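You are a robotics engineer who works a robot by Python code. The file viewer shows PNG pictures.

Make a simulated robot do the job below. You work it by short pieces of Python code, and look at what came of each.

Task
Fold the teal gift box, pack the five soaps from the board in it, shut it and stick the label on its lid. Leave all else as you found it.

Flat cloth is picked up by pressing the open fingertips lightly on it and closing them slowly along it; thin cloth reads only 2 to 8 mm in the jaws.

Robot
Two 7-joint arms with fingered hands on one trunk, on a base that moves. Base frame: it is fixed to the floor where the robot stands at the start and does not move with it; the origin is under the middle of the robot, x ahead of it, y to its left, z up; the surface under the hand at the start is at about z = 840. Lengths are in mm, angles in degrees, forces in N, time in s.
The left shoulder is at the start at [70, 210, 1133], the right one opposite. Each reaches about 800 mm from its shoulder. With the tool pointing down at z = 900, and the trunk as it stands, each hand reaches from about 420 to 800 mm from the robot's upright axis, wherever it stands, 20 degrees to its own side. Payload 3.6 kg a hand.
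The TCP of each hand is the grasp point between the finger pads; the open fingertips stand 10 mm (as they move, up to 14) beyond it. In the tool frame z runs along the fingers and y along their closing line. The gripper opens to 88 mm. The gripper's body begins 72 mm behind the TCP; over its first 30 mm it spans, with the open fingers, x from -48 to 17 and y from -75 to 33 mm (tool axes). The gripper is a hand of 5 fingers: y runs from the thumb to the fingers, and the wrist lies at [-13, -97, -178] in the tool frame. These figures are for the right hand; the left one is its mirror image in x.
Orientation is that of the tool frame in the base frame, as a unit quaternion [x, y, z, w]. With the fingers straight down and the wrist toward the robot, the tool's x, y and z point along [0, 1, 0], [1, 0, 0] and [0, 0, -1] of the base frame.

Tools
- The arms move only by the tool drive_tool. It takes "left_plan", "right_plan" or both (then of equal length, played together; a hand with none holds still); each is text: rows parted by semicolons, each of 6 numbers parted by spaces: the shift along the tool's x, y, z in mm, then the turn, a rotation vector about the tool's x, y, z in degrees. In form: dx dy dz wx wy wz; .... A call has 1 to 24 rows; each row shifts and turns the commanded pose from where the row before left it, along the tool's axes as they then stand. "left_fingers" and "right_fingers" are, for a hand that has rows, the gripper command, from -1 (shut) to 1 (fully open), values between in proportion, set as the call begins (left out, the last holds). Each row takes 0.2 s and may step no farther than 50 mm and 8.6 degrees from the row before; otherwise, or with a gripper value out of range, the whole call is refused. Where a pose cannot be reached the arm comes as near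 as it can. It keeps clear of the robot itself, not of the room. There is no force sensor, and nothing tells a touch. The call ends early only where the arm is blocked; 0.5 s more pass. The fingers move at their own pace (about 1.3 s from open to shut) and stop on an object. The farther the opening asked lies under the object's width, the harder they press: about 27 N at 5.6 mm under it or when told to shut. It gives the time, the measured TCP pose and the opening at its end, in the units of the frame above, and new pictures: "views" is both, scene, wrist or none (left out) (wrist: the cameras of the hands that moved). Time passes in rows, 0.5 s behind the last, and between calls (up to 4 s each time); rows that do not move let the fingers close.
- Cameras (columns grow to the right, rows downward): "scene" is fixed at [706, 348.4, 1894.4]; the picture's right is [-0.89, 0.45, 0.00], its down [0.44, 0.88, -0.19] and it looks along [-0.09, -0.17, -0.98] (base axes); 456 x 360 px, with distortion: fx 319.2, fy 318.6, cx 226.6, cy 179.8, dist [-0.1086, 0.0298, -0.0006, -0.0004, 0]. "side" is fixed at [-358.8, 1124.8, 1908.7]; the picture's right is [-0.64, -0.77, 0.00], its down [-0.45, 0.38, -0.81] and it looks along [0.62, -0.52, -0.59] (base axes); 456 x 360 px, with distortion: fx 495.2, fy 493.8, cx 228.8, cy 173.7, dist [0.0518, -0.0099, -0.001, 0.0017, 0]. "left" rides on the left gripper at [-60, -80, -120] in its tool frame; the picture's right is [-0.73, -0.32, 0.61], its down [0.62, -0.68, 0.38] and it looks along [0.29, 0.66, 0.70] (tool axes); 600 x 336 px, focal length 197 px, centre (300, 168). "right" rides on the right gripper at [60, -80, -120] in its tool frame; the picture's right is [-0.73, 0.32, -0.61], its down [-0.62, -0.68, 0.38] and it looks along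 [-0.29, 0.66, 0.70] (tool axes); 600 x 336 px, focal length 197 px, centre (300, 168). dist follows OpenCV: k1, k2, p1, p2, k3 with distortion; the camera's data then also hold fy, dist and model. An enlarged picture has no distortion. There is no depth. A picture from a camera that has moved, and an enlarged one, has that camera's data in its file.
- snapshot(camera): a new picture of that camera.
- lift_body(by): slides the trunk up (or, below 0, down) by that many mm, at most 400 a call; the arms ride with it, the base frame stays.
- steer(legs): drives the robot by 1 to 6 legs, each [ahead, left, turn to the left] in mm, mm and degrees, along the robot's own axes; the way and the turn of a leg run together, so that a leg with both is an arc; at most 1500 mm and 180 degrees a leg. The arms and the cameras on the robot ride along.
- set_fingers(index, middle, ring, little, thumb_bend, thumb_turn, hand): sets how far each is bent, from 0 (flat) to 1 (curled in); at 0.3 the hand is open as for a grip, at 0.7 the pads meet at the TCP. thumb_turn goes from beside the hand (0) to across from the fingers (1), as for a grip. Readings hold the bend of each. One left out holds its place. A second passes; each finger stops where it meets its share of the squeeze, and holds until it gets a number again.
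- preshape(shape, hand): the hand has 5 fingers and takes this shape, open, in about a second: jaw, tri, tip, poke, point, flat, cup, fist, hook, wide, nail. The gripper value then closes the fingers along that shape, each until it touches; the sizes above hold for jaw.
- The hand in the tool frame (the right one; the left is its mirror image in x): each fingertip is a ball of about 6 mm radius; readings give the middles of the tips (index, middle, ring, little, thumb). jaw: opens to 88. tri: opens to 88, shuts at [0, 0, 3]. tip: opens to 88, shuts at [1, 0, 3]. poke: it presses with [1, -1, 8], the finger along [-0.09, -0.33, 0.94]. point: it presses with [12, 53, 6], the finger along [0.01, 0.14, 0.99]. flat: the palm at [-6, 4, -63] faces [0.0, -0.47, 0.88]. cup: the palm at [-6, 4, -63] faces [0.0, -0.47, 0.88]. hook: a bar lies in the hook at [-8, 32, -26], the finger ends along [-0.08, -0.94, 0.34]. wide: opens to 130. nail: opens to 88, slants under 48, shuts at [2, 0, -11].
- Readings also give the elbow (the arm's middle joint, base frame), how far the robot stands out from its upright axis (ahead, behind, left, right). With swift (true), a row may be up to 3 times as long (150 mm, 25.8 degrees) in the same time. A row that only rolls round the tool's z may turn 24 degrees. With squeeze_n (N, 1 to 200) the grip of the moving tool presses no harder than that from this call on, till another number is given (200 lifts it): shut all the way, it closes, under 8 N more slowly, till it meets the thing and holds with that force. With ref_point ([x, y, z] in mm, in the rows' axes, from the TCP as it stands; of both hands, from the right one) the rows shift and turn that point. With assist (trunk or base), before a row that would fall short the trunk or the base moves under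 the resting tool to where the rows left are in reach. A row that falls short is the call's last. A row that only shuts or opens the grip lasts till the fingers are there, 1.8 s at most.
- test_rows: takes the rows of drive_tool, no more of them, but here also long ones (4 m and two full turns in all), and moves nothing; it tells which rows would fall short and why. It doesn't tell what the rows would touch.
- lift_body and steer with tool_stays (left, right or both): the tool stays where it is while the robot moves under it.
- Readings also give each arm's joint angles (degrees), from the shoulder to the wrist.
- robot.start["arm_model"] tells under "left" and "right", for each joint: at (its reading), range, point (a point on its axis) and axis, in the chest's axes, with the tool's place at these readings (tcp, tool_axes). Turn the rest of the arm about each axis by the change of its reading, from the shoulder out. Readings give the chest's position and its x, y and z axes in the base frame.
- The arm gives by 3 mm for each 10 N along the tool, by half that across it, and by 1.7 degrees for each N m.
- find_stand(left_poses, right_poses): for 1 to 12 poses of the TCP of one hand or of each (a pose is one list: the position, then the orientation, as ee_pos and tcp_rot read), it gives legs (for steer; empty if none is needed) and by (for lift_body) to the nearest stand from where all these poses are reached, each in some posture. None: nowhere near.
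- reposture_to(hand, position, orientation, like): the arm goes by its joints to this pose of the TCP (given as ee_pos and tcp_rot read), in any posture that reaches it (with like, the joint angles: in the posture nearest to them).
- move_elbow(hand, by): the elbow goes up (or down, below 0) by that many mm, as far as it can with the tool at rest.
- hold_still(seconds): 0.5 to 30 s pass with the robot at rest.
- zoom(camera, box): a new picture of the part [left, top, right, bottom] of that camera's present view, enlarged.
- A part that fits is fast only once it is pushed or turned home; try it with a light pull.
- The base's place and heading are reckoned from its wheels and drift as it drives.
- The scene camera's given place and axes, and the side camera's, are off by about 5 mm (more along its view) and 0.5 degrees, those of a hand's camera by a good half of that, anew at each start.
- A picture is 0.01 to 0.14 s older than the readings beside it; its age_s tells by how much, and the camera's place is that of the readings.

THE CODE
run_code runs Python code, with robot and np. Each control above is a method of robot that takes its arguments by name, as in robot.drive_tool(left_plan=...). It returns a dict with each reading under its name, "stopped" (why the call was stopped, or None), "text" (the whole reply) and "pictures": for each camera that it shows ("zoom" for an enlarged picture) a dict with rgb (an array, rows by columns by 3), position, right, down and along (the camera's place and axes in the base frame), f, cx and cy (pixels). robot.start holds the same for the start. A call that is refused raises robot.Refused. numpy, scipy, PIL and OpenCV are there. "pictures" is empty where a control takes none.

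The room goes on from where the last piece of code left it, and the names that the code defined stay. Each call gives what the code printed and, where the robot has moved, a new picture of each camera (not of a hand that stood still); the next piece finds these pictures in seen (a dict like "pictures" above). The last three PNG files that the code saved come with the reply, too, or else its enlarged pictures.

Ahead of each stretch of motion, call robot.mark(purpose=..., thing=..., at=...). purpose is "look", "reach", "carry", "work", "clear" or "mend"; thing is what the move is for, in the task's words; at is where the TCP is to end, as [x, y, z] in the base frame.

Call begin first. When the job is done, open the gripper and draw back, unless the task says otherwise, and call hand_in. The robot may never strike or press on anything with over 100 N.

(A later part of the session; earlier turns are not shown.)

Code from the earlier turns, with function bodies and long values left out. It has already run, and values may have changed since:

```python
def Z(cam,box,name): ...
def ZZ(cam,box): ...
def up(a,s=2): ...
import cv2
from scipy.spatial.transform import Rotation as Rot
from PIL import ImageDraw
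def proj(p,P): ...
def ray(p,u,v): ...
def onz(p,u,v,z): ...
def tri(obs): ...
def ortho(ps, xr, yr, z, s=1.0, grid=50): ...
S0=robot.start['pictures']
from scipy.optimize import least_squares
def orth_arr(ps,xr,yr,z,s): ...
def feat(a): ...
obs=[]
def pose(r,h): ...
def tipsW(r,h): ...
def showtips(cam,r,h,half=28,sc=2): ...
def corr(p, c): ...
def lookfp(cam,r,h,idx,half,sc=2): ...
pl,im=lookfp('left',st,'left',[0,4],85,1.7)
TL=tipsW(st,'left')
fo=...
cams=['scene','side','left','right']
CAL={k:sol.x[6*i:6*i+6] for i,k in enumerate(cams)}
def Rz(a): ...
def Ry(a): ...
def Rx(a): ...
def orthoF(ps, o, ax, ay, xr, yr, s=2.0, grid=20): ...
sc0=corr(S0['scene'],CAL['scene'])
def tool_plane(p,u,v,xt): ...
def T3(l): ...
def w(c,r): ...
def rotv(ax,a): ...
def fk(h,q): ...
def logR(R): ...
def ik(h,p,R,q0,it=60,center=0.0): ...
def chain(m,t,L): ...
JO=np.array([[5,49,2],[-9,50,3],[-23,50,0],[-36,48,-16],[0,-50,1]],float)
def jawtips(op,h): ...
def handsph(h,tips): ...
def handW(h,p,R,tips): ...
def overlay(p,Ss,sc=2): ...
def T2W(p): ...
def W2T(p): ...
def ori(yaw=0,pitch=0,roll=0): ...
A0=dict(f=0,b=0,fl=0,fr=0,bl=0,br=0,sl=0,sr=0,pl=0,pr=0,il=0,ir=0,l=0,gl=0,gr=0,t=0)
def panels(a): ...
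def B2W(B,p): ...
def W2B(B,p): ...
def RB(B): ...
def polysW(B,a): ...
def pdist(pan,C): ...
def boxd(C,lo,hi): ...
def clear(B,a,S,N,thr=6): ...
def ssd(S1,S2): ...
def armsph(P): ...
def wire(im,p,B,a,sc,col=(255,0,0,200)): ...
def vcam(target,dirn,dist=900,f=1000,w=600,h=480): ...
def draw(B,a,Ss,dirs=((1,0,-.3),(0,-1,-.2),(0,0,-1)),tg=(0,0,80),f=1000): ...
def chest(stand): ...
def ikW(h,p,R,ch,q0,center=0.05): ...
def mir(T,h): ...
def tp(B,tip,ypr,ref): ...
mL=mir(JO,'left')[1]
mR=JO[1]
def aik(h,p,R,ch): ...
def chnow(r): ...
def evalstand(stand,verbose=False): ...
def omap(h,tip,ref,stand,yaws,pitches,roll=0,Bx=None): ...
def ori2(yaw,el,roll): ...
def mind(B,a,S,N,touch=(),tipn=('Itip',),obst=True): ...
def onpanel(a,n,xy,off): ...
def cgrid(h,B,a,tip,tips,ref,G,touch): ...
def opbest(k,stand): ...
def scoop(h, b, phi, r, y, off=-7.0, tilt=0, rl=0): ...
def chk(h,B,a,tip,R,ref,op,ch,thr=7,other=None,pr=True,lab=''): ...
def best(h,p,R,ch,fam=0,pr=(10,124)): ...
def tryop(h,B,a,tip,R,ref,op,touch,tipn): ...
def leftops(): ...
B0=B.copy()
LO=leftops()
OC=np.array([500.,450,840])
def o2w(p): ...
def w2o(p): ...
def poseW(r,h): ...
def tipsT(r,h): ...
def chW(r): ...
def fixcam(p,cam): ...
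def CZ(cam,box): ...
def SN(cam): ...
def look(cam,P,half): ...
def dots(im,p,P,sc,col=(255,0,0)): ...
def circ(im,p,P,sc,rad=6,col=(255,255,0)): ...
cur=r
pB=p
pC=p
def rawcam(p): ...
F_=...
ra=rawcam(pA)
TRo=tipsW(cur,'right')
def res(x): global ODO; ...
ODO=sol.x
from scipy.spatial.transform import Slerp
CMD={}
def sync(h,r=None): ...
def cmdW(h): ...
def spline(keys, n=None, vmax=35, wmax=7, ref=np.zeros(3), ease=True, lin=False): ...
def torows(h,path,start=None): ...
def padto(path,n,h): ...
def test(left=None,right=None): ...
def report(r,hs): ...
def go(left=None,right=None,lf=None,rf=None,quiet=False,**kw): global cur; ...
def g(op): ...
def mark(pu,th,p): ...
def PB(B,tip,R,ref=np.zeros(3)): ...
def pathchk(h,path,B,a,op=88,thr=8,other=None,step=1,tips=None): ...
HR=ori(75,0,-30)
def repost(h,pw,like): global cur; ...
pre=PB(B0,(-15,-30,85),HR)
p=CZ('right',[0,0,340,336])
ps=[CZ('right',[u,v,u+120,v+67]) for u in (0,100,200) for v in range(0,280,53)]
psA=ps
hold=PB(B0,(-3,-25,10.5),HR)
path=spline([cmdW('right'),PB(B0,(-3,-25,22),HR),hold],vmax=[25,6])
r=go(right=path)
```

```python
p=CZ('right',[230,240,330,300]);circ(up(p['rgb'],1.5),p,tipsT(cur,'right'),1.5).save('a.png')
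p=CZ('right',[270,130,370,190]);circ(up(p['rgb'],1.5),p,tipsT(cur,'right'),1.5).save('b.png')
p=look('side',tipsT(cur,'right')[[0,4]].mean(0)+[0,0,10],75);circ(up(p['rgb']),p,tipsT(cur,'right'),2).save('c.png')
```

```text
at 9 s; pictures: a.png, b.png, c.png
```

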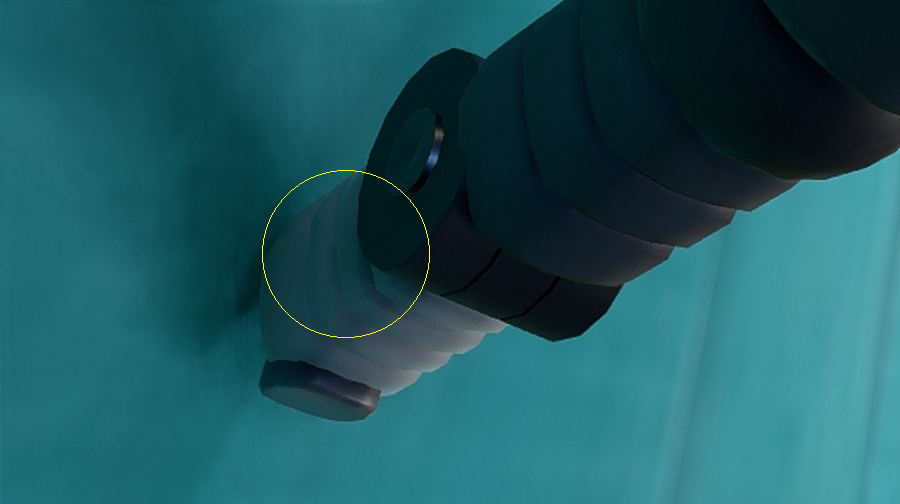

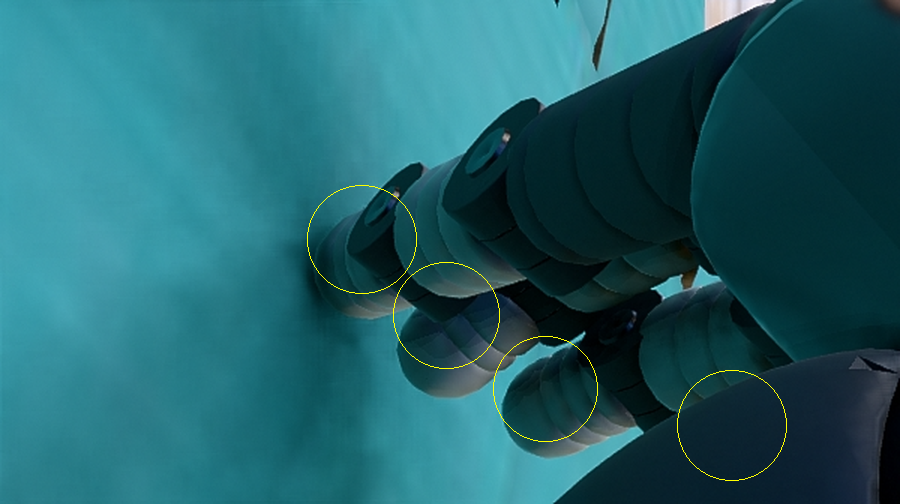

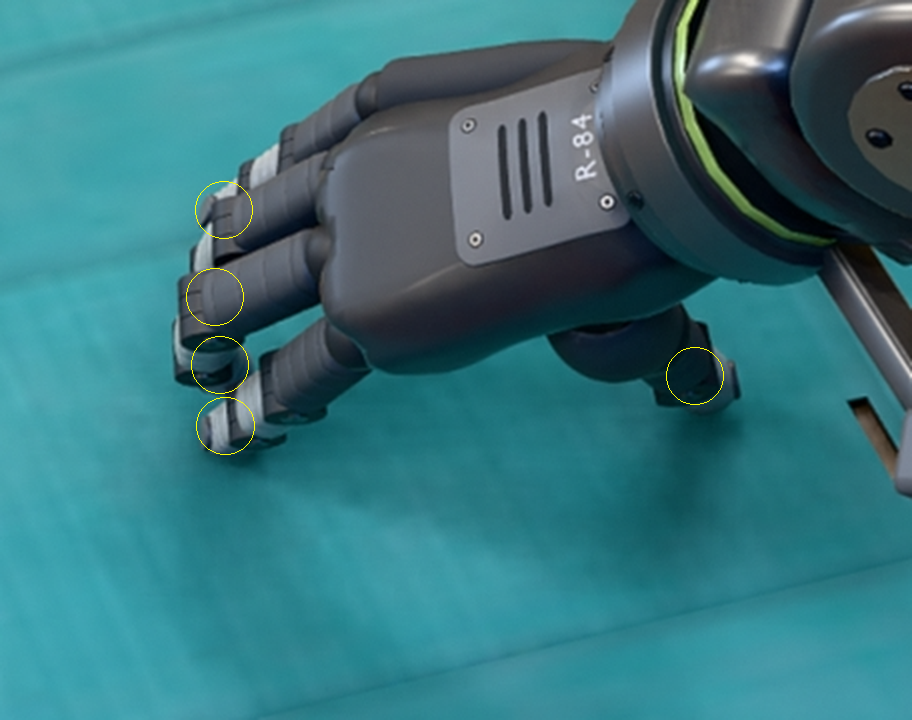

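```python
def uncorr(p,cam,hand=True):
    q=rawcam(p) if (cam in('left','right') and hand) else dict(p)
    c=CAL[cam];M2=np.stack([q['right'],q['down'],q['along']],1);M=M2@Rot.from_rotvec(np.radians(c[3:])).as_matrix().T
    q['position']=q['position']-M@c[:3];q['right'],q['down'],q['along']=M.T;return q
# observations: (cam, raw picture, odo flag, ('B',x,y) or ('W',point,odo flag), pixel, sigma mm)
OBS=[]
rawA=uncorr(psA[0],'right')
for (x,y),(xa,ya) in [((39.3,107.1),(45.7,109.3)),((-39.3,107.1),(-34,108.8)),((39.3,-107.1),(47.2,-107.8)),((-39.3,-107.1),(-32.5,-108.5)),((-145.5,0),(-140.7,-0.7))]:
    OBS.append(('right',rawA,1,('B',x,y),proj(psA[0],B2W(B0,(xa,ya,1.5)))[0],0.4))
raU=uncorr(ra,'right',False)
for (x,y),u in F_:OBS.append(('right',raU,1,('B',x,y),np.array(u)/2,1.0))
pf=uncorr(CZ('right',[270,130,370,190]),'right');Tn=tipsW(cur,'right')
for i,u in ((0,(362,268)),(1,(447,345)),(2,(552,408))):OBS.append(('right',pf,1,('W',Tn[i],1),np.array(u)/1.5,1.0))
for i,u in ((0,(443,140)),(1,(412,168)),(2,(375,194))):pass
for k,pp,T,uv in fo:OBS.append((k,pp,0,('W',T,0),np.array(uv)/2,1.5))
OBS.append(('scene',uncorr(pB,'scene'),0,('W',TRo[3],1),np.array((258,308))/2,1.5))
OBS.append(('side',uncorr(pC,'side'),0,('W',TRo[4],1),np.array((588,592))/2,1.5))
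OBS.append(('side',uncorr(p,'side'),0,('W',Tn[0],1),np.array((226,428))/2,1.5))
for row in obs:
    Pb=W2B(B0,onz(sc0,*proj(S0['scene'],row[0][1])[0],842))
    for k,P in row:OBS.append((k,S0[k],0,('B',Pb[0],Pb[1]),proj(S0[k],P)[0],0.7))
# left hand fingertips in its own camera
for i,u in ((0,(455,139)),(1,(420,171)),(2,(378,195))):OBS.append(('left',pl,0,('W',TL[i],0),np.array(u)/1.7,1.2))
ODO0=ODO.copy()
def res(x):
    C={k:x[6*i:6*i+6] for i,k in enumerate(cams)};od=x[24:28];b=x[28:33];out=[]
    for k in cams: out+=list(C[k]/(np.array([4,4,7,.45,.45,.45])*(0.55 if k in('left','right') else 1)))
    out+=[od[2]/0.4,(b[3]+1.5-(2.8-ODO0[2]+od[2]))/0.8]
    Ro=Rz(od[3]);f=lambda P:Ro@(P-OC)+OC+od[:3];cache={}
    for k,pp,fl,sp,u,sg in OBS:
        if id(pp) not in cache:cache[id(pp)]=corr(pp,C[k])
        o,d=ray(cache[id(pp)],*u)
        if fl:o=f(o);d=Ro@d
        P=B2W(B0+b[:3],(sp[1]*b[4],sp[2]*b[4],1.5+b[3])) if sp[0]=='B' else (f(sp[1]) if sp[2] else sp[1])
        out+=list(np.cross(P-o,d)/sg)
    return np.array(out)
x0=np.r_[np.concatenate([CAL[k] for k in cams]),ODO,0,0,0,0,1.]
sol=least_squares(res,x0,loss='soft_l1');x=sol.x
print(np.round(x[:24].reshape(4,6),2).tolist(),np.round(x[24:],3).tolist(),sol.cost,len(sol.fun))
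print(sol.fun[26:26+3*29].reshape(-1,3))
```

```text
[[-0.77, -2.26, -5.49, -0.01, 0.13, -0.11], [1.44, -1.1, -0.77, 0.27, -0.3, 0.04], [0.47, -0.59, 1.69, -0.1, -0.22, -0.13], [-1.14, -0.66, -0.2, 0.03, -0.02, -0.45]] [-2.583, -8.014, -0.131, -0.488, 0.793, 0.991, 0.161, 1.63, 0.999] 26.398679085533587 302
[[ 0.3 -0.6  0. ]
 [ 0.2 -0.   0.2]
 [-0.4 -0.7 -0. ]
 [-0.4  0.  -0.2]
 [-0.4 -0.  -0.1]
 [ 0.9  0.8  0.5]
 [-1.  -0.  -1. ]
 [ 0.5  0.5  0.1]
 [ 0.9  0.5  0.4]
 [ 0.7  0.3  0.2]
 [ 0.7  0.1  0.3]
 [ 0.  -0.5  0.5]
 [-1.1  1.  -2.1]
 [-0.3  0.4 -0.4]
 [-0.3  0.2 -0.5]
 [ 0.2 -0.4  0.6]
 [-0.4 -0.6  0.1]
 [ 1.1 -0.4 -0.4]
 [ 0.4 -1.   0.3]
 [ 1.1  0.6 -0.5]
 [ 0.1 -1.2  1.6]
 [ 0.1 -0.5  0.8]
 [-0.6 -1.1  0.7]
 [ 0.2  0.4 -0.2]
 [ 0.  -0.2  0.2]
 [-0.1  0.2 -0.2]
 [-0.1  0.7  0.2]
 [-0.2  0.7 -0.6]
 [ 0.1 -1.4  1.1]]
at 9 s; pictures: 159_zoom.png
```

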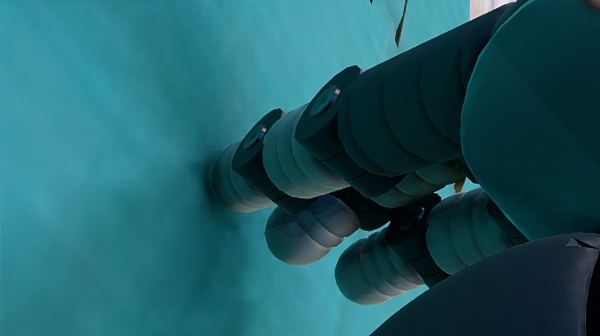

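```python
for i,k in enumerate(cams):CAL[k]=x[6*i:6*i+6].copy()
ODO=x[24:28].copy();cB=B2W(B0+x[28:31],(0,0,0));yB=B0[2]+x[30]
ZT=842.1;sc1=corr(S0['scene'],CAL['scene'])
def w(c,r): 
    P=np.array([1030-r/1.2,750-c/1.2,840]);return onz(sc1,*proj(S0['scene'],P)[0],ZT)
K=w(194,756);K2=w(1100,630);K3=w(100,72);print(K,np.degrees(np.arctan2(*(K-K2)[[1,0]]))-90,np.degrees(np.arctan2(*(K3-K)[[1,0]])))
TH=7.9;RT=Rz(TH);KT=K;B0=np.r_[W2T(cB)[:2],yB+7.8-TH];print(B0)
# holder: level thumb and index, then slide
pc_,Rc_=cmdW('right');itip=pc_+Rc_@JO[0];tipB=W2B(B0,itip);print('cmd index',tipB)
HR2=RB(B0).T@Rc_;yw=75
HR2=Rz(yw)@Ry(-2.0)@Rz(-yw)@HR2
HT=tipB+[0,0,0.3]
B1=np.array([55,-101,0.])
keys=[cmdW('right'),PB(B0,HT,HR2,JO[0])]
first=spline(keys,n=2)
slide=[PB(B0+(B1-B0)*(3*u*u-2*u**3)*.4+(B1-B0)*u*.6,HT,HR2,JO[0]) for u in np.arange(1,15)/14]
pathR=first+slide
tip,Rs=scoop('left',-7,150,30,135);Lpre=PB(B1,tip+[-30,95,-12],Rs,mL)
pathL=spline([cmdW('left'),Lpre],n=len(pathR))
pathchk('left',pathL,B1,{},step=2,thr=40)
test(left=pathL,right=pathR)
print(best('left',*Lpre,chW(cur)))
```

```text
[396.1 588.9 842.1] 8.022545553773924 7.87915474747081
[ 174.  -237.4  -28. ]
cmd index [ 3.4 21.7  4.6]
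0 [-52. 534. 204.] m 18 96.0 [] 
2 [-40. 495. 182.] m 17 108.0 [] 
4 [-25. 451. 157.] m 14 124.0 [] 
6 [-10. 404. 130.] m -3 124.0 [] 
8 [  6. 355. 103.] m -19 124.0 [] 
10 [ 21. 308.  76.] m -29 124.0 ['il:Mprox 22'] 
12 [ 36. 264.  51.] m -35 12.0 ['base:wrist 24', 'f:wrist 36', 'bl:Lprox 22', 'sl:palm 9', 'pl:palm 6', 'il:Rprox -7', 'table:wrist 25'] 
14 [ 49. 224.  29.] m -30 12.0 ['base:wrist -30', 'f:wrist -9', 'b:palm 28', 'fl:cam 25', 'bl:palm 16', 'sl:palm -17', 'pl:palm 3', 'il:Itip 6', 'table:wrist -29'] 
left hand would fall short: row 2, 3, 4, 5, 6, 7, 8, 9, 10, 11, 12, 13, 14, 15, 16 (row 2: joint 1, 6 at its end (1 is at the shoulder); short by 22.0 mm and 7.0 degrees; no clear posture reaches the last pose from here; it does with the base 0.0 mm ahead and -200.0 to the left and the trunk moved by -300.0; with assist the robot looks for a place from which the rows are in reach)
left fingertips at the last pose, as now bent (base frame): [[489.0, 745.0, 822.0], [502.0, 741.0, 821.0], [514.0, 734.0, 818.0], [520.0, 715.0, 810.0], [482.0, 691.0, 905.0]]
right fingertips at the last pose, as now bent (base frame): [[467.0, 527.0, 847.0], [479.0, 525.0, 854.0], [490.0, 523.0, 863.0], [493.0, 520.0, 883.0], [458.0, 427.0, 847.0]]
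(np.float64(-26.88187701998949), array([  41.6,  -20. ,  -35.9,   33.2,  -70.2, -107.9,  -81.6]), array([210.9, 697.2, 938. ]), np.float64(12.0))
at 9 s; pictures: scene, side
```

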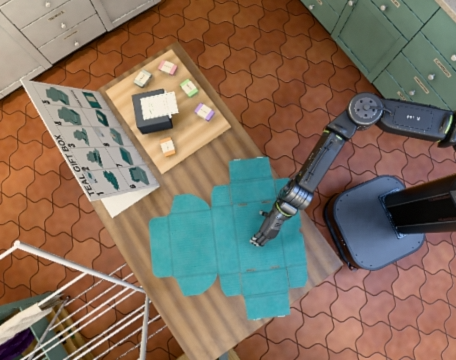

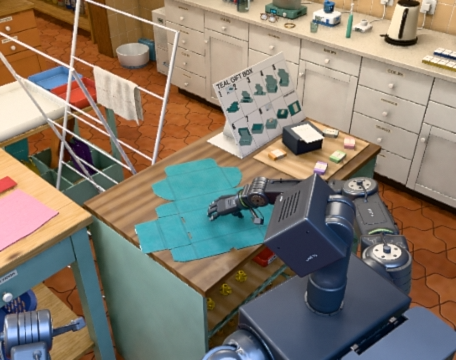

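```python
def scoopP(B,b,r,phi,y,d=(0,0,0),**k):
    tip,R=scoop('left',b,phi,r,y,**k);return PB(B,tip+np.array(d),R,mL)
for tilt in (0,-8):
  for phi in (15,22,30):
    P_=scoopP(B1,0,150,phi,135,tilt=tilt);S,N=handW('left',*P_,jawtips(88,'left'))
    m,q,el,ps=best('left',*P_,chW(cur));print(tilt,phi,round(m),ps,None if q is None else q.round(),clear(B1,{},S,N,15))
Lpre=scoopP(B1,0,150,28,135,d=(-35,80,-16))
pathL=spline([cmdW('left'),Lpre],n=20)
pathchk('left',pathL,B1,{},step=2,thr=30)
test(left=pathL)
```

```text
0 15 -99 None None ['gl:Itip 0']
0 22 -99 None None ['gl:Itip 0']
0 30 36 32.0 [ 43.  14. -26.  41. 128. -43.  75.] ['gl:Itip 0']
-8 15 -99 None None ['gl:Itip -0']
-8 22 29 40.0 [ 52.  15. -35.  31. 125. -51.  81.] ['gl:Itip -0']
-8 30 42 40.0 [ 44.  19. -34.  50. 118. -36.  92.] ['gl:Itip -0']
0 [-49. 540. 206.] m 21 96.0 [] 
2 [-27. 513. 189.] m 26 104.0 [] 
4 [ -4. 483. 169.] m 33 112.0 [] 
6 [ 22. 450. 148.] m 34 112.0 [] 
8 [ 49. 416. 126.] m 27 96.0 [] 
10 [ 76. 382. 104.] m 28 92.0 [] 
12 [102. 348.  82.] m 28 80.0 [] 
14 [128. 316.  61.] m 29 68.0 [] 
16 [151. 286.  42.] m 31 56.0 [] 
18 [173. 259.  24.] m 32 44.0 [] 
left hand would fall short: row 12, 13, 14, 15, 16, 17, 18, 19, 20 (row 12: joint 1, 5 at its end (1 is at the shoulder); short by 26.0 mm and 10.0 degrees; another posture of the arm reaches the last pose; with assist the robot looks for a place from which the rows are in reach)
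left fingertips at the last pose, as now bent (base frame): [[630.0, 753.0, 820.0], [619.0, 743.0, 820.0], [607.0, 737.0, 818.0], [588.0, 741.0, 811.0], [591.0, 797.0, 900.0]]
at 9 s; pictures: scene, side
```

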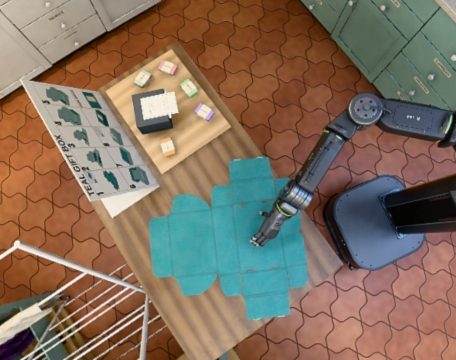

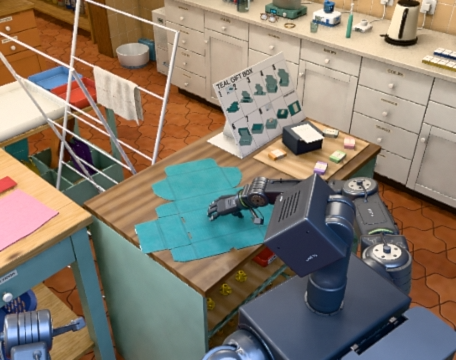

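```python
mark('work','teal gift box',pathR[-1][0])
r=go(right=pathR);print(r['right_fingertips'],W2B(B1,tipsT(r,'right')))
def boxview(B,a,name='a.png',cam='scene',tg=(80,0,0),half=300,sc=2,hs=()):
    p=look(cam,B2W(B,tg),half);im=wire(up(p['rgb'],sc),p,B,a,sc)
    for h in hs:circ(im,p,tipsT(cur,h),sc)
    im.save(name);return p
p=boxview(B1,{})
```

```text
right T [  49.5 -128.     8.6] err(T) [ 1.1 -0.4  1.1] rot [-0.4 -0.1 -0.2] open 84.6 bend [0.35, 0.3, 0.3, 0.3, 0.29, 0.97] q [ 79.  52. -99. 107.  74. -28. -37.]
[[6.0, 44.0, 2.9], [-8.6, 50.1, 2.2], [-23.3, 50.3, 0.5], [-36.4, 47.7, -16.3], [0.0, -50.9, 0.8]] [[  2.9  16.5   4.3]
 [ 16.3  18.8  12.4]
 [ 27.7  15.6  21.3]
 [ 29.7  11.7  42.3]
 [-18.9 -76.    6.4]]
at 13 s; pictures: scene, right, side, a.png
```

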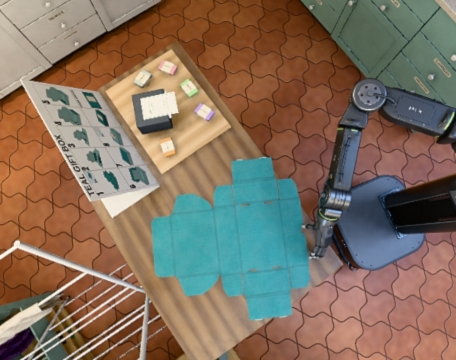

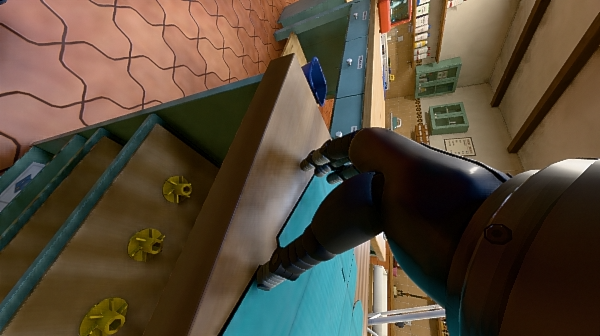

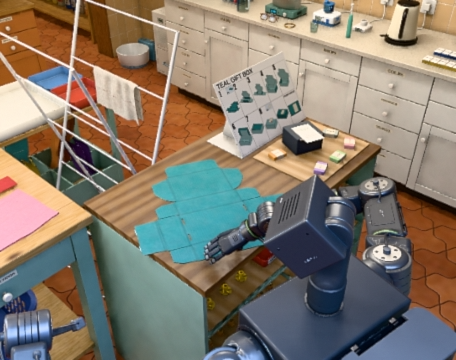

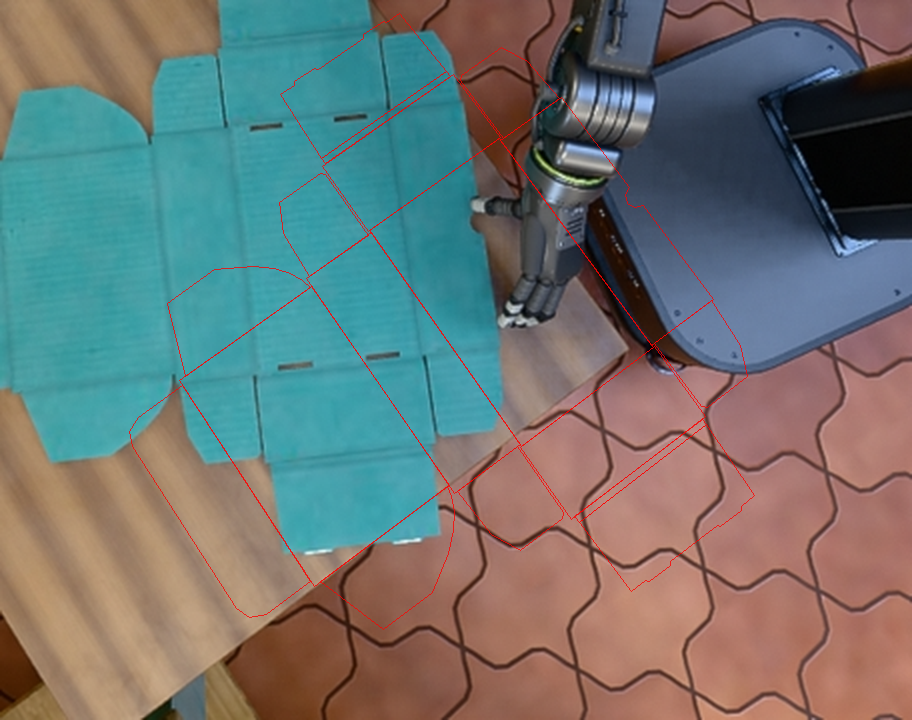

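```python
lib9=r'''
def ptW(B,a,n,xy,off=0.): return B2W(B,onpanel(a,n,xy,off))
def fit(obsl,B,a,free,tie={}):
    # obsl: (picture, scale, panel, local xy, pixel)
    def un(x):
        B_=np.array(B,float);a_={**A0,**a}
        for k,v in zip(free,x):
            if k in('X','Y','yaw'):B_[['X','Y','yaw'].index(k)]=v
            else:a_[k]=v
        for k,k2 in tie.items():a_[k]=a_[k2]
        return B_,a_
    x0=[B[['X','Y','yaw'].index(k)] if k in('X','Y','yaw') else {**A0,**a}[k] for k in free]
    def res(x):
        B_,a_=un(x);out=[]
        for p,sc,n,xy,u in obsl:
            o,d=ray(p,u[0]/sc,u[1]/sc);out+=list(np.cross(ptW(B_,a_,n,xy)-o,d))
        return np.array(out)
    s=least_squares(res,np.array(x0,float)+1e-3);B_,a_=un(s.x)
    print('fit',B_,{k:round(float(a_[k]),1) for k in free if k in a_},'res',np.linalg.norm(s.fun.reshape(-1,3),axis=1))
    return B_,a_
def slotfit(B,cam='scene',use=(0,1,2,3)):
    # finds the four dark slots near where B puts them
    obsl=[]
    for i,xy in enumerate([(39.3,107.1),(-39.3,107.1),(39.3,-107.1),(-39.3,-107.1)]):
        if i not in use:continue
        P=B2W(B,(xy[0],xy[1],1.5));p=look(cam,P,70)
        im=np.array(orthoF(p,P,RB(B)[:,0],RB(B)[:,1],(-32,32),(-20,20),4,grid=0)).astype(float)
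        f=((im[...,1]+im[...,2])/2-im[...,0]).astype(np.float32)
        T=np.ones((150,44),np.float32);T[13:137,12:32]=0
        R=cv2.matchTemplate(f,T,cv2.TM_CCOEFF_NORMED);_,mx,_,loc=cv2.minMaxLoc(R)
        Q=P+RB(B)[:,0]*(32-(loc[1]+75)/4)+RB(B)[:,1]*(20-(loc[0]+22)/4)
        if mx>0.6:obsl.append((p,1,'base',xy,proj(p,Q-[0,0,.75])[0]))
        else:print('slot',i,'not seen',round(mx,2))
    return fit(obsl,B,{},['X','Y','yaw'])[0]
'''
open('lib9.py','w').write(lib9);exec(lib9)
B=slotfit(B0+[-6,0,0]);B=slotfit(B)
def tabledge(im,p,sc):
    d=ImageDraw.Draw(im);pts=[T2W((x_,0,0)) for x_ in range(578,0,-20)]+[T2W((0,y_,0)) for y_ in range(0,-1000,-20)]
    d.line([tuple(u) for u in proj(p,pts)*sc if u[0]>-5000],fill=(255,255,0));return im
p=look('scene',B2W(B,(-100,-130,0)),110);tabledge(wire(up(p['rgb']),p,B,{},2),p,2).save('a.png')
for xy in((-145.5,-111),(-145.5,-80),(-127,-180),(-68.5,-261),(-68.5,261)):print(xy,W2T(B2W(B,(xy[0],xy[1],0))))
```

```text
fit [ 168.3 -232.3  -28.2] {} res [0.1 0.2 0.  0.1]
fit [ 168.3 -232.3  -28.2] {} res [0. 0. 0. 0.]
(-145.5, -111) [ -12.4 -261.3    0. ]
(-145.5, -80) [   2.3 -234.     0. ]
(-127, -180) [ -28.7 -330.8    0. ]
(-68.5, -261) [ -15.5 -429.9    0. ]
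(-68.5, 261) [231.5  30.    0. ]
at 13 s; pictures: a.png
```

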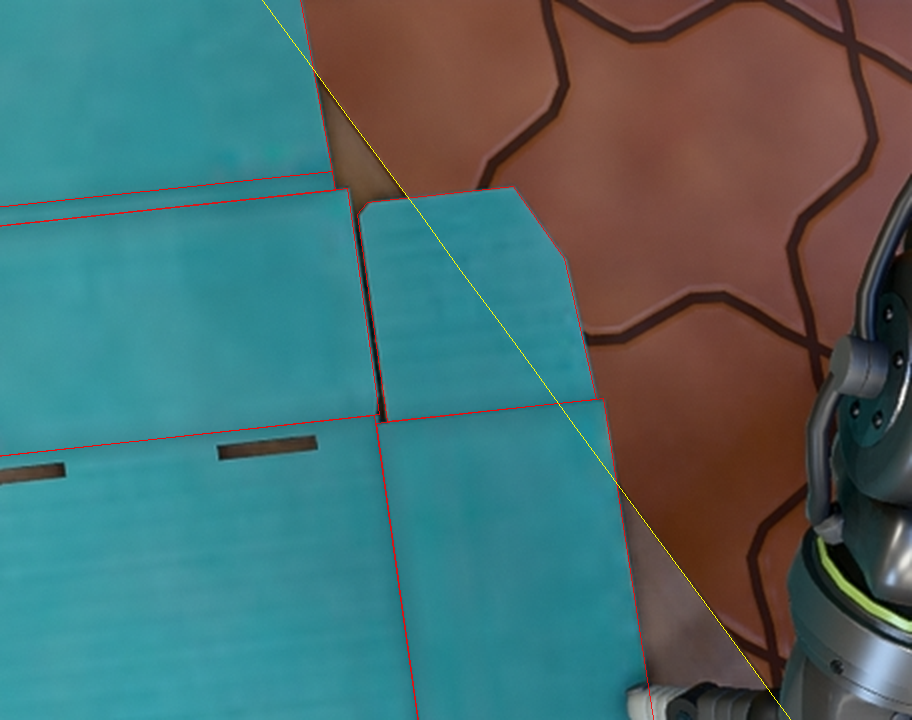

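```python
def leftops():
    L=[]
    for b,r,phi,y in ((0,120,30,128),(20,110,22,112),(45,85,5,100),(70,68,-15,100),(90,60,-25,100),(125,60,-28,100)):
        tip,R=scoop('left',b,phi,r,y);L.append(('b%d'%b,dict(b=max(b,0)),tip,R,mL,88))
    return L+[o for o in LO if o[0][:2] in('fl','bl') or o[0][0] in 'si']
LO2=leftops()
def rightfront(B,yw):
    L=[]
    for f,pt,y in ((-8,68,-125),(30,55,-100),(90,38,-70),(125,30,-70)):
        L.append(PB(B,onpanel(dict(f=f),'f',(-134,y),-7),ori(yw,pt),mR))
    return L
res_=[]
for hd in (-6,-14,-22):
  for x_ in (-400,-430,-460):
    for y_ in (-90,-50,-10,30):
      for z in (1133,):
        ch=chest([x_,y_,hd,z])
        ms=[round(best('left',*PB(B1,tip,R,ref),ch)[0]) for lab,a,tip,R,ref,op in LO2]
        m2=[round(best('left',*PB(B,(10,20,10),ori(-30)),ch)[0])]+[round(best('left',*PB(Bx,(-74,45,35),ori(0)),ch)[0]) for Bx in(B,B1)]
        m3=[round(best('right',*P_,ch)[0]) for P_ in rightfront(B,50)]+[round(best('right',*tp(B1,(-5,-25,10),(75,0,r_),np.zeros(3)),ch)[0]) for r_ in(0,-25)]
        res_.append((min([m for i,m in enumerate(ms) if i!=6]+m2[:2]+m3),ms,m2,m3,x_,y_,hd,z))
res_.sort(key=lambda r:-r[0])
for r_ in res_[:10]:print(r_)
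print(W2T(chW(cur)[0]))
```

```text
(12, [34, 24, 13, 16, 29, 32, 2, 12, 21, 27, 24, 29, 33, 36, 15, 26, 29, 29, 32, 35], [40, 30, 5], [32, 38, 34, 42, 33, 43], -460, -10, -22, 1133)
(11, [35, 24, 13, 17, 31, 37, 4, 14, 25, 32, 24, 29, 34, 37, 19, 30, 31, 32, 37, 39], [11, 29, 7], [30, 25, 17, 23, 40, 28], -430, -10, -6, 1133)
(11, [32, 23, 11, 15, 27, 32, 3, 12, 21, 26, 22, 27, 32, 34, 13, 23, 26, 26, 30, 33], [38, 30, 5], [30, 26, 20, 26, 40, 37], -430, -50, -14, 1133)
(11, [33, 23, 11, 15, 29, 38, 5, 16, 26, 32, 22, 27, 33, 35, 17, 27, 30, 30, 34, 38], [23, 32, 8], [32, 33, 28, 35, 38, 43], -460, -10, -14, 1133)
(10, [35, 24, 13, 16, 29, 31, 1, 11, 20, 25, 24, 29, 33, 36, 15, 24, 28, 29, 30, 33], [27, 29, 4], [28, 19, 10, 14, 38, 23], -400, -50, -6, 1133)
(10, [36, 26, 16, 19, 32, 31, 0, 10, 20, 25, 26, 30, 36, 38, 18, 29, 32, 32, 31, 35], [29, 29, 4], [32, 29, 22, 28, 39, 36], -430, -10, -14, 1133)
(10, [38, 28, 17, 20, 33, 32, 0, 10, 20, 27, 26, 32, 37, 40, 21, 31, 33, 34, 34, 37], [31, 29, 5], [31, 42, 38, 46, 32, 46], -460, 30, -22, 1133)
(9, [38, 28, 17, 20, 34, 30, -1, 9, 19, 25, 27, 32, 37, 40, 19, 30, 32, 32, 31, 35], [19, 29, 4], [29, 22, 12, 17, 38, 22], -400, -10, -6, 1133)
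(9, [32, 23, 12, 16, 28, 28, 1, 9, 17, 22, 22, 27, 33, 35, 11, 20, 25, 26, 24, 27], [42, 27, 2], [32, 31, 26, 32, 34, 40], -430, -50, -22, 1133)
(8, [30, 20, 9, 12, 25, 33, 5, 14, 22, 27, 20, 24, 31, 32, 9, 19, 23, 24, 29, 32], [35, 30, 4], [26, 18, 8, 12, 40, 25], -400, -90, -6, 1133)
[-452.1  105.9  289.6]
at 13 s; pictures: none, as the robot has not moved
```

```python
def basepose(r):
    x_,y_,h_=r['robot x, y, heading'];return o2w([x_,y_,0]),h_+ODO[3]
def leg_to(stand):
    p,h_=basepose(cur);tg=T2W([stand[0],stand[1],0]);dth=TH+stand[2]-h_
    d=Rz(-h_-dth/2)[:2,:2]@(tg-p)[:2];return [float(d[0]),float(d[1]),float(dth)],(p,tg,dth)
def undo_drive(P_,mv):
    p,tg,dth=mv;R=Rz(-dth);q=R@((P_[0]-tg)*[1,1,0])+p*[1,1,0];q[2]=P_[0][2];return q,R@P_[1]
def PT(tip,R,ref=np.zeros(3)): return PB((0,0,0),tip,R,ref)
stand=[-468,-10,-20];leg,mv=leg_to(stand);print(leg)
midR=undo_drive(PT((-85,-275,45),ori(28,45),mR),mv);print(W2T(midR[0]+midR[1]@mR))
p0,R0_=cmdW('right')
k1=(p0+RT@np.array([-25,0,45]),Slerp([0,1],Rot.from_matrix([R0_,midR[1]]))(0.12).as_matrix())
k2=PT(W2T(midR[0]+midR[1]@mR)+[25,0,35],RT.T@Slerp([0,1],Rot.from_matrix([R0_,midR[1]]))(0.65).as_matrix(),mR)
pathR=spline([cmdW('right'),k1,k2,midR],ref=mR)
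pathchk('right',pathR,B,{},thr=25);test(right=pathR)
```

```text
[19.0589981734275, -113.87868560781811, -7.811735869182243]
[ -39.3 -105.8   45. ]
0 [-166.   30.   36.] m 33 72.0 ['f:Ttip 25', 'table:Ttip 24'] 
1 [-179.   23.   53.] m 29 64.0 [] 
2 [-193.   12.   57.] m 25 56.0 [] 
3 [-208.   -0.   58.] m 22 48.0 [] 
4 [-223.  -11.   56.] m 19 40.0 [] 
5 [-237.  -16.   53.] m 17 32.0 [] 
6 [-249.  -18.   44.] m 17 24.0 [] 
7 [-259.  -18.   28.] m 17 20.0 [] 
8 [-267.  -17.   12.] m 19 16.0 [] 
every row is in reach
right fingertips at the last pose, as now bent (base frame): [[360.0, 493.0, 883.0], [374.0, 485.0, 887.0], [382.0, 474.0, 890.0], [382.0, 456.0, 899.0], [315.0, 441.0, 817.0]]
at 13 s; pictures: scene, side
```

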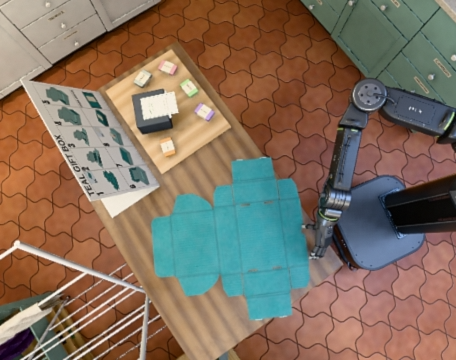

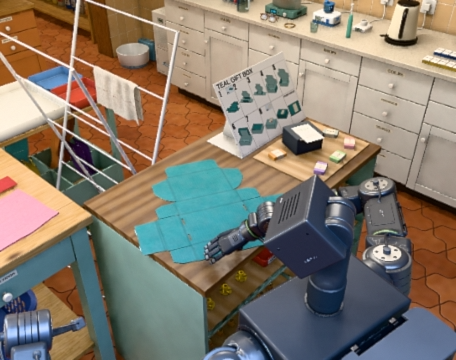

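```python
mark('mend','teal gift box',PT((-85,-275,45),ori(28,45),mR)[0])
go(right=pathR,rf=1)
def drive(leg,**k):
    global cur
    b0=cur['robot x, y, heading']
    cur=robot.steer(legs=[leg],**k);b1=cur['robot x, y, heading'];print(b0,b1,cur['stopped'])
    old={h:CMD[h] for h in CMD}
    for h in('left','right'):sync(h)
drive(leg)
print(W2T(basepose(cur)[0]),basepose(cur)[1]-TH);report(cur,['left','right'])
p=CZ('right',[100,0,450,336]);tabledge(wire(up(p['rgb'],2),p,B,{},2),p,2).save('a.png');pA=p
p=look('scene',tipsT(cur,'right').mean(0)+[-30,0,0],110);circ(up(p['rgb']),p,tipsT(cur,'right'),2).save('b.png');pB=p
```

```text
right T [ -75.3 -120.    12.5] err(T) [-0.3  0.4  0.7] rot [ 0.1 -0.1  0.1] open 86.1 bend [0.3, 0.3, 0.3, 0.3, 0.1, 0.97] q [  0.  67. -37. 125.  48.   6.   2.]
[-67.7, 633.3, -3.8] [-61.2, 515.7, -11.6] None
[-465.5  -12.6 -842.2] -19.988264130817754
left T [ 25.5 275.7 211. ] err(T) [0. 0. 0.] rot [0. 0. 0.] open 87.6 bend [0.3, 0.3, 0.3, 0.3, 0.3, 0.97] q [-62.  73.  89. 126.  87. -81.  19.]
right T [-121.7 -282.6   11.4] err(T) [0. 0. 0.] rot [0. 0. 0.] open 86.1 bend [0.3, 0.3, 0.3, 0.3, 0.1, 0.97] q [ -0.  67. -37. 125.  48.   5.   2.]
at 18 s; pictures: scene, right, left, side, a.png, b.png
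```

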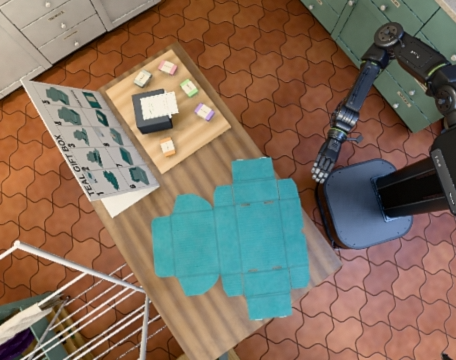

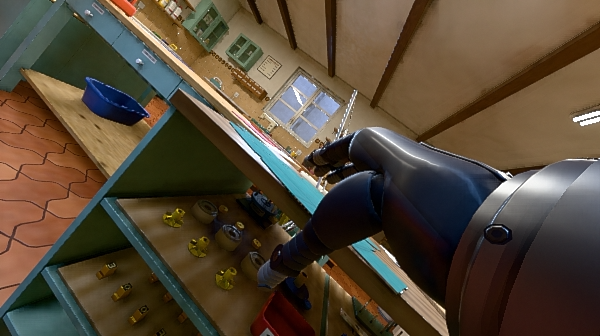

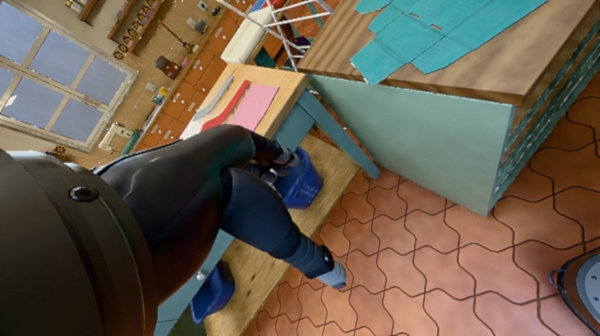

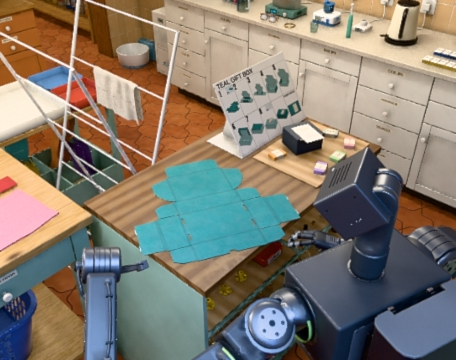

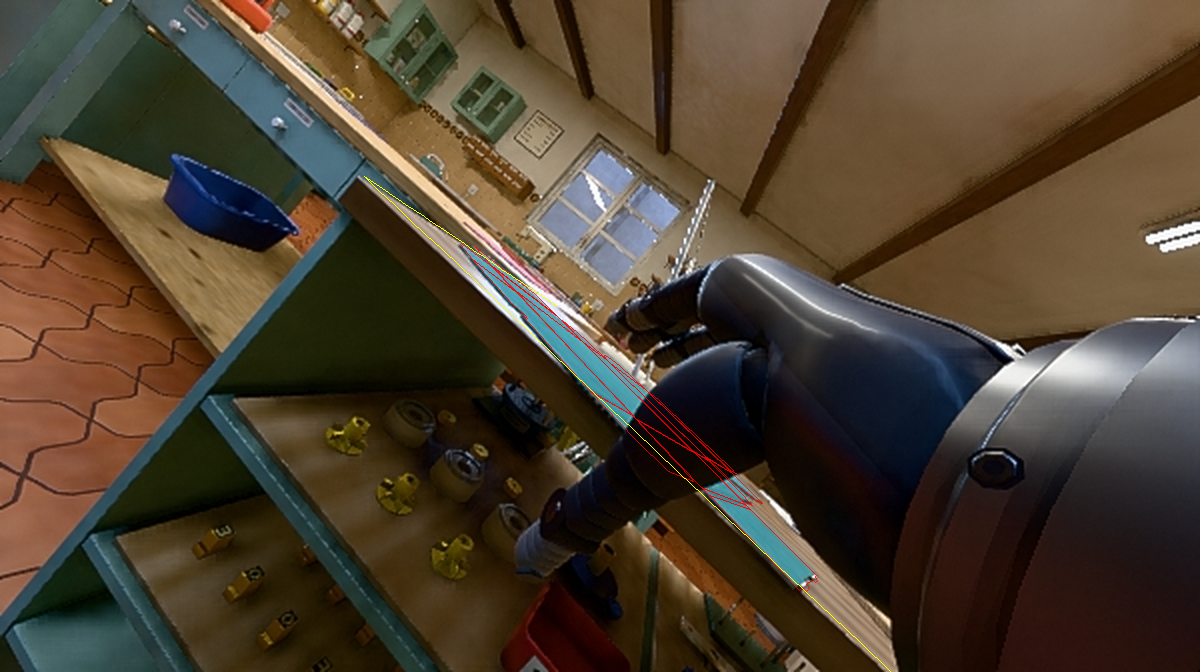

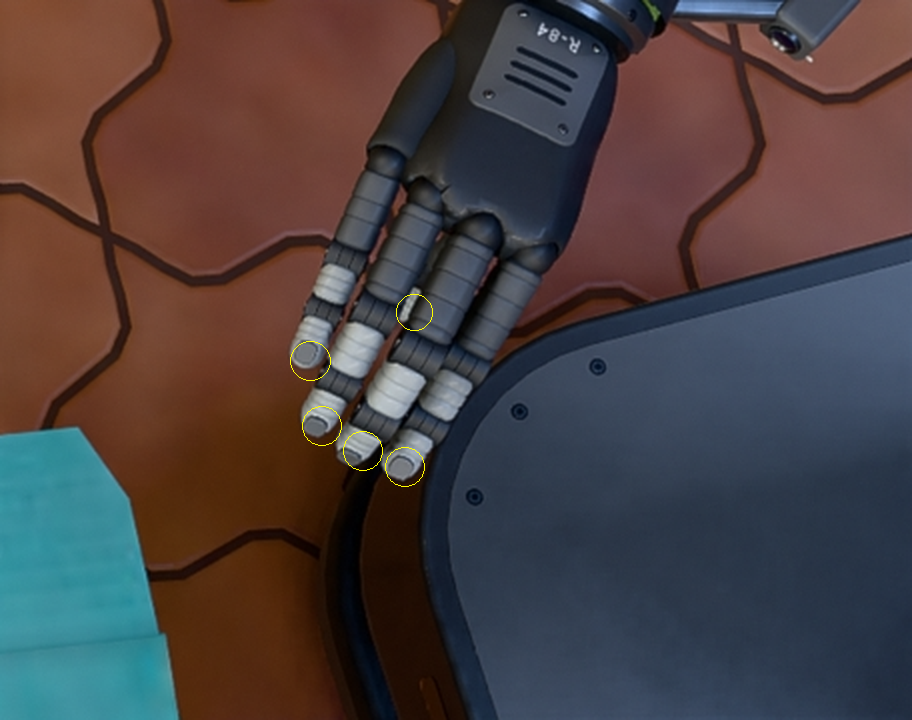

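```python
print(cur['right_fingertips'])
HL=ori(-40);holdL=PB(B,(18,15,10.5),HL)
SHL,N=handW('left',*holdL,jawtips(0,'left'));print(clear(B,dict(f=125),SHL,N,25),best('left',*holdL,chW(cur)))
preL=PB(B,(5,30,85),HL);qL=best('left',*preL,chW(cur))[1];print(qL)
def jointsim(h,q1,B,a,op=88,n=10,other=None):
    q0=np.array(cur[h+'_joint angles']);ch=chW(cur)
    for u in np.linspace(0,1,n+1):
        p,R,P,X=fk(h,q0+(q1-q0)*u);p=ch[1]@p+ch[0];R=ch[1]@R;S,N=handW(h,p,R,jawtips(op,h));S2,N2=armsph(P@ch[1].T+ch[0])
        print(round(u,1),W2T(p).round(),clear(B,a,np.vstack([S,S2]),N+N2,40))
jointsim('left',qL,B,{},n=6)
# right lifter
def Tdir(yawT): return yawT-B[2]
under=PT((-11,-277,-13),ori(8,70),mR)
S,N=handW('right',*under,jawtips(88,'right'));print(clear(B,{},S,N,15),W2B(B,under[0]+JO@under[1].T),W2T(under[0]+JO@under[1].T),best('right',*under,chW(cur)),best('right',*under,chW(cur),fam=1))
```

```text
[[5.1, 49.1, 1.4], [-8.6, 50.1, 2.2], [-23.3, 50.3, 0.5], [-36.4, 47.7, -16.3], [0.0, -50.9, 0.8]]
['base:Ttip -1', 'f:Tbase 23', 'table:Ttip 0'] (np.float64(28.733463079816488), array([ 80. ,   5.7, -89.9,  33.9, 101.3, -47.2, -27.4]), array([ 342.4,  645. , 1077.3]), np.float64(88.0))
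[  95.    13.4 -108.7   49.5  117.5  -44.7  -20.5]
0.0 [ 22. 274. 213.] []
0.2 [ 44. 281. 133.] []
0.3 [ 76. 195.  54.] []
0.5 [96. 35. 19.] ['fl:Mtip 18', 'table:Mtip 9']
0.7 [  85. -123.   20.] ['base:Ltip -1', 'f:Rtip -0', 'fl:Lprox 14', 'sl:Lprox 16', 'table:Ltip 0']
0.8 [  91. -210.   26.] ['base:Rtip 9', 'f:Ttip 13', 'table:Rtip 11']
1.0 [ 188. -207.   86.] []
['f:Itip 8', 'fr:Rmid 1', 'table:Mtip 5'] [[-146.2 -113.7  -13.6]
 [-136.9 -124.2  -13. ]
 [-130.9 -137.2  -12. ]
 [-135.9 -156.9   -8.4]
 [-171.3 -138.3 -106.3]] [[ -14.2 -263.3  -13.6]
 [ -11.  -277.   -13. ]
 [ -11.8 -291.3  -12. ]
 [ -25.6 -306.3   -8.4]
 [ -48.  -273.1 -106.3]] (np.float64(24.266566469852023), array([  26.1,   42.8,  -78.3,   91.6, -104.6,  -54.6,  147.7]), array([ 30.4,  87.5, 915. ]), np.float64(80.0)) (np.float64(49.69980365075284), array([ -1.7,  26.8, -32.9,  91.6,  27.7,  31.3,  -5.8]), array([-51.5, 169.4, 850.3]), np.float64(40.0))
at 18 s; pictures: none, as the robot has not moved
```

```python
pathL=spline([cmdW('left'),preL,PB(B,(18,15,22),HL)],vmax=42)
print(len(pathL));pathchk('left',pathL,B,{},step=2);test(left=pathL)
for z in (130,170,210):
    P_=PB(B,(-20,80,z),HL);q=best('left',*P_,chW(cur));print(z,q);jointsim('left',q[1],B,{},n=6)
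```

```text
16
0 [-333.  350.  211.] m 19 92.0 [] 
2 [-262.  285.  206.] m 24 100.0 [] 
4 [-192.  221.  196.] m 26 108.0 [] 
6 [-128.  161.  180.] m 32 104.0 [] 
8 [-74. 110. 157.] m 34 108.0 [] 
10 [-33.  70. 129.] m 36 108.0 [] 
12 [-4. 40. 99.] m 36 108.0 [] 
14 [13. 21. 54.] m 33 96.0 [] 
left hand would fall short: row 10, 11, 12, 13, 14, 15, 16 (row 10: joint 1, 2 at its end (1 is at the shoulder); short by 22.0 mm and 2.0 degrees; another posture of the arm reaches the last pose; with assist the robot looks for a place from which the rows are in reach)
left fingertips at the last pose, as now bent (base frame): [[638.0, 352.0, 865.0], [650.0, 358.0, 864.0], [663.0, 365.0, 867.0], [673.0, 374.0, 883.0], [593.0, 441.0, 866.0]]
130 (np.float64(34.07193644389241), array([ 101.7,   24.2, -109.6,   61.6,  117.9,  -46.9,  -19.2]), array([ 346.9,  745.4, 1180.2]), np.float64(108.0))
0.0 [ 22. 274. 213.] []
0.2 [ 44. 267. 147.] []
0.3 [ 75. 182.  88.] []
0.5 [95. 42. 68.] []
0.7 [ 91. -95.  74.] []
0.8 [ 102. -168.   81.] []
1.0 [ 189. -151.  131.] []
170 (np.float64(31.88075446884031), array([ 107.5,   23. , -113.4,   60.3,  124.3,  -49.1,  -20.7]), array([ 341.7,  740.8, 1207.9]), np.float64(112.0))
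0.0 [ 22. 274. 213.] []
0.2 [ 42. 263. 148.] []
0.3 [ 73. 173.  95.] []
0.5 [91. 28. 84.] []
0.7 [  84. -108.   97.] []
0.8 [  97. -176.  109.] []
1.0 [ 189. -151.  171.] []
210 (np.float64(29.01909421653528), array([ 112.8,   21.1, -117.1,   57.6,  131.1,  -52. ,  -22.8]), array([ 334.9,  733. , 1233. ]), np.float64(116.0))
0.0 [ 22. 274. 213.] []
0.2 [ 41. 261. 148.] []
0.3 [ 71. 165.  99.] []
0.5 [87. 17. 96.] []
0.7 [  76. -119.  116.] []
0.8 [  92. -183.  133.] []
1.0 [ 189. -151.  211.] []
at 18 s; pictures: scene, side
```

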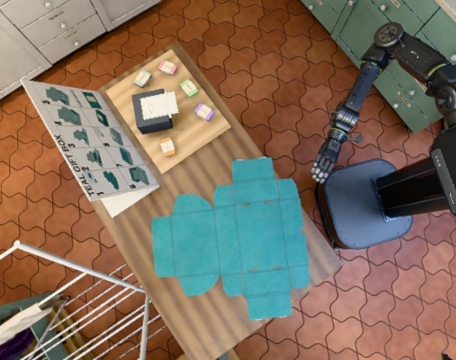

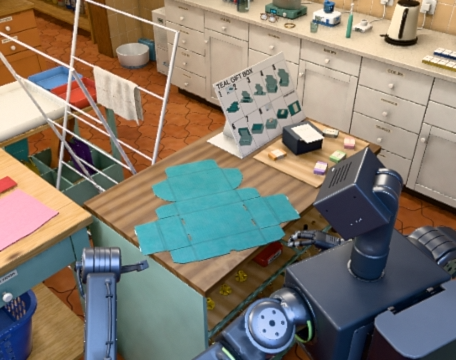

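```python
P_=PB(B,(-20,80,140),HL);q=best('left',*P_,chW(cur),pr=(60,100))[1];print(q)
mark('reach','teal gift box',holdL[0])
repost('left',P_,q)
p=CZ('left',[200,0,600,336]);tabledge(wire(up(p['rgb'],2),p,B,{},2),p,2).save('a.png')
ps=[CZ('left',[u,v,u+120,v+67]) for u in (280,380,480) for v in range(0,280,53)]
orthoF(ps,B2W(B,(0,0,1.5)),RB(B)[:,0],RB(B)[:,1],(-160,90),(-200,150),3,grid=10).save('b.png')
```

```text
[  98.4   25.2 -100.8   61.4  110.1  -51.7  -16.9]
left T [ 188.7 -152.5  139. ] err(T) [ 0.1 -0.1 -1. ] rot [-0.3  0.1 -0. ] open 87.7 bend [0.3, 0.3, 0.3, 0.3, 0.3, 0.97] q [ 96.  26. -96.  64. 106. -53. -15.]
22.6 [-59.5, 517.9, 1132.2]
at 23 s; pictures: scene, left, side, a.png, b.png
```

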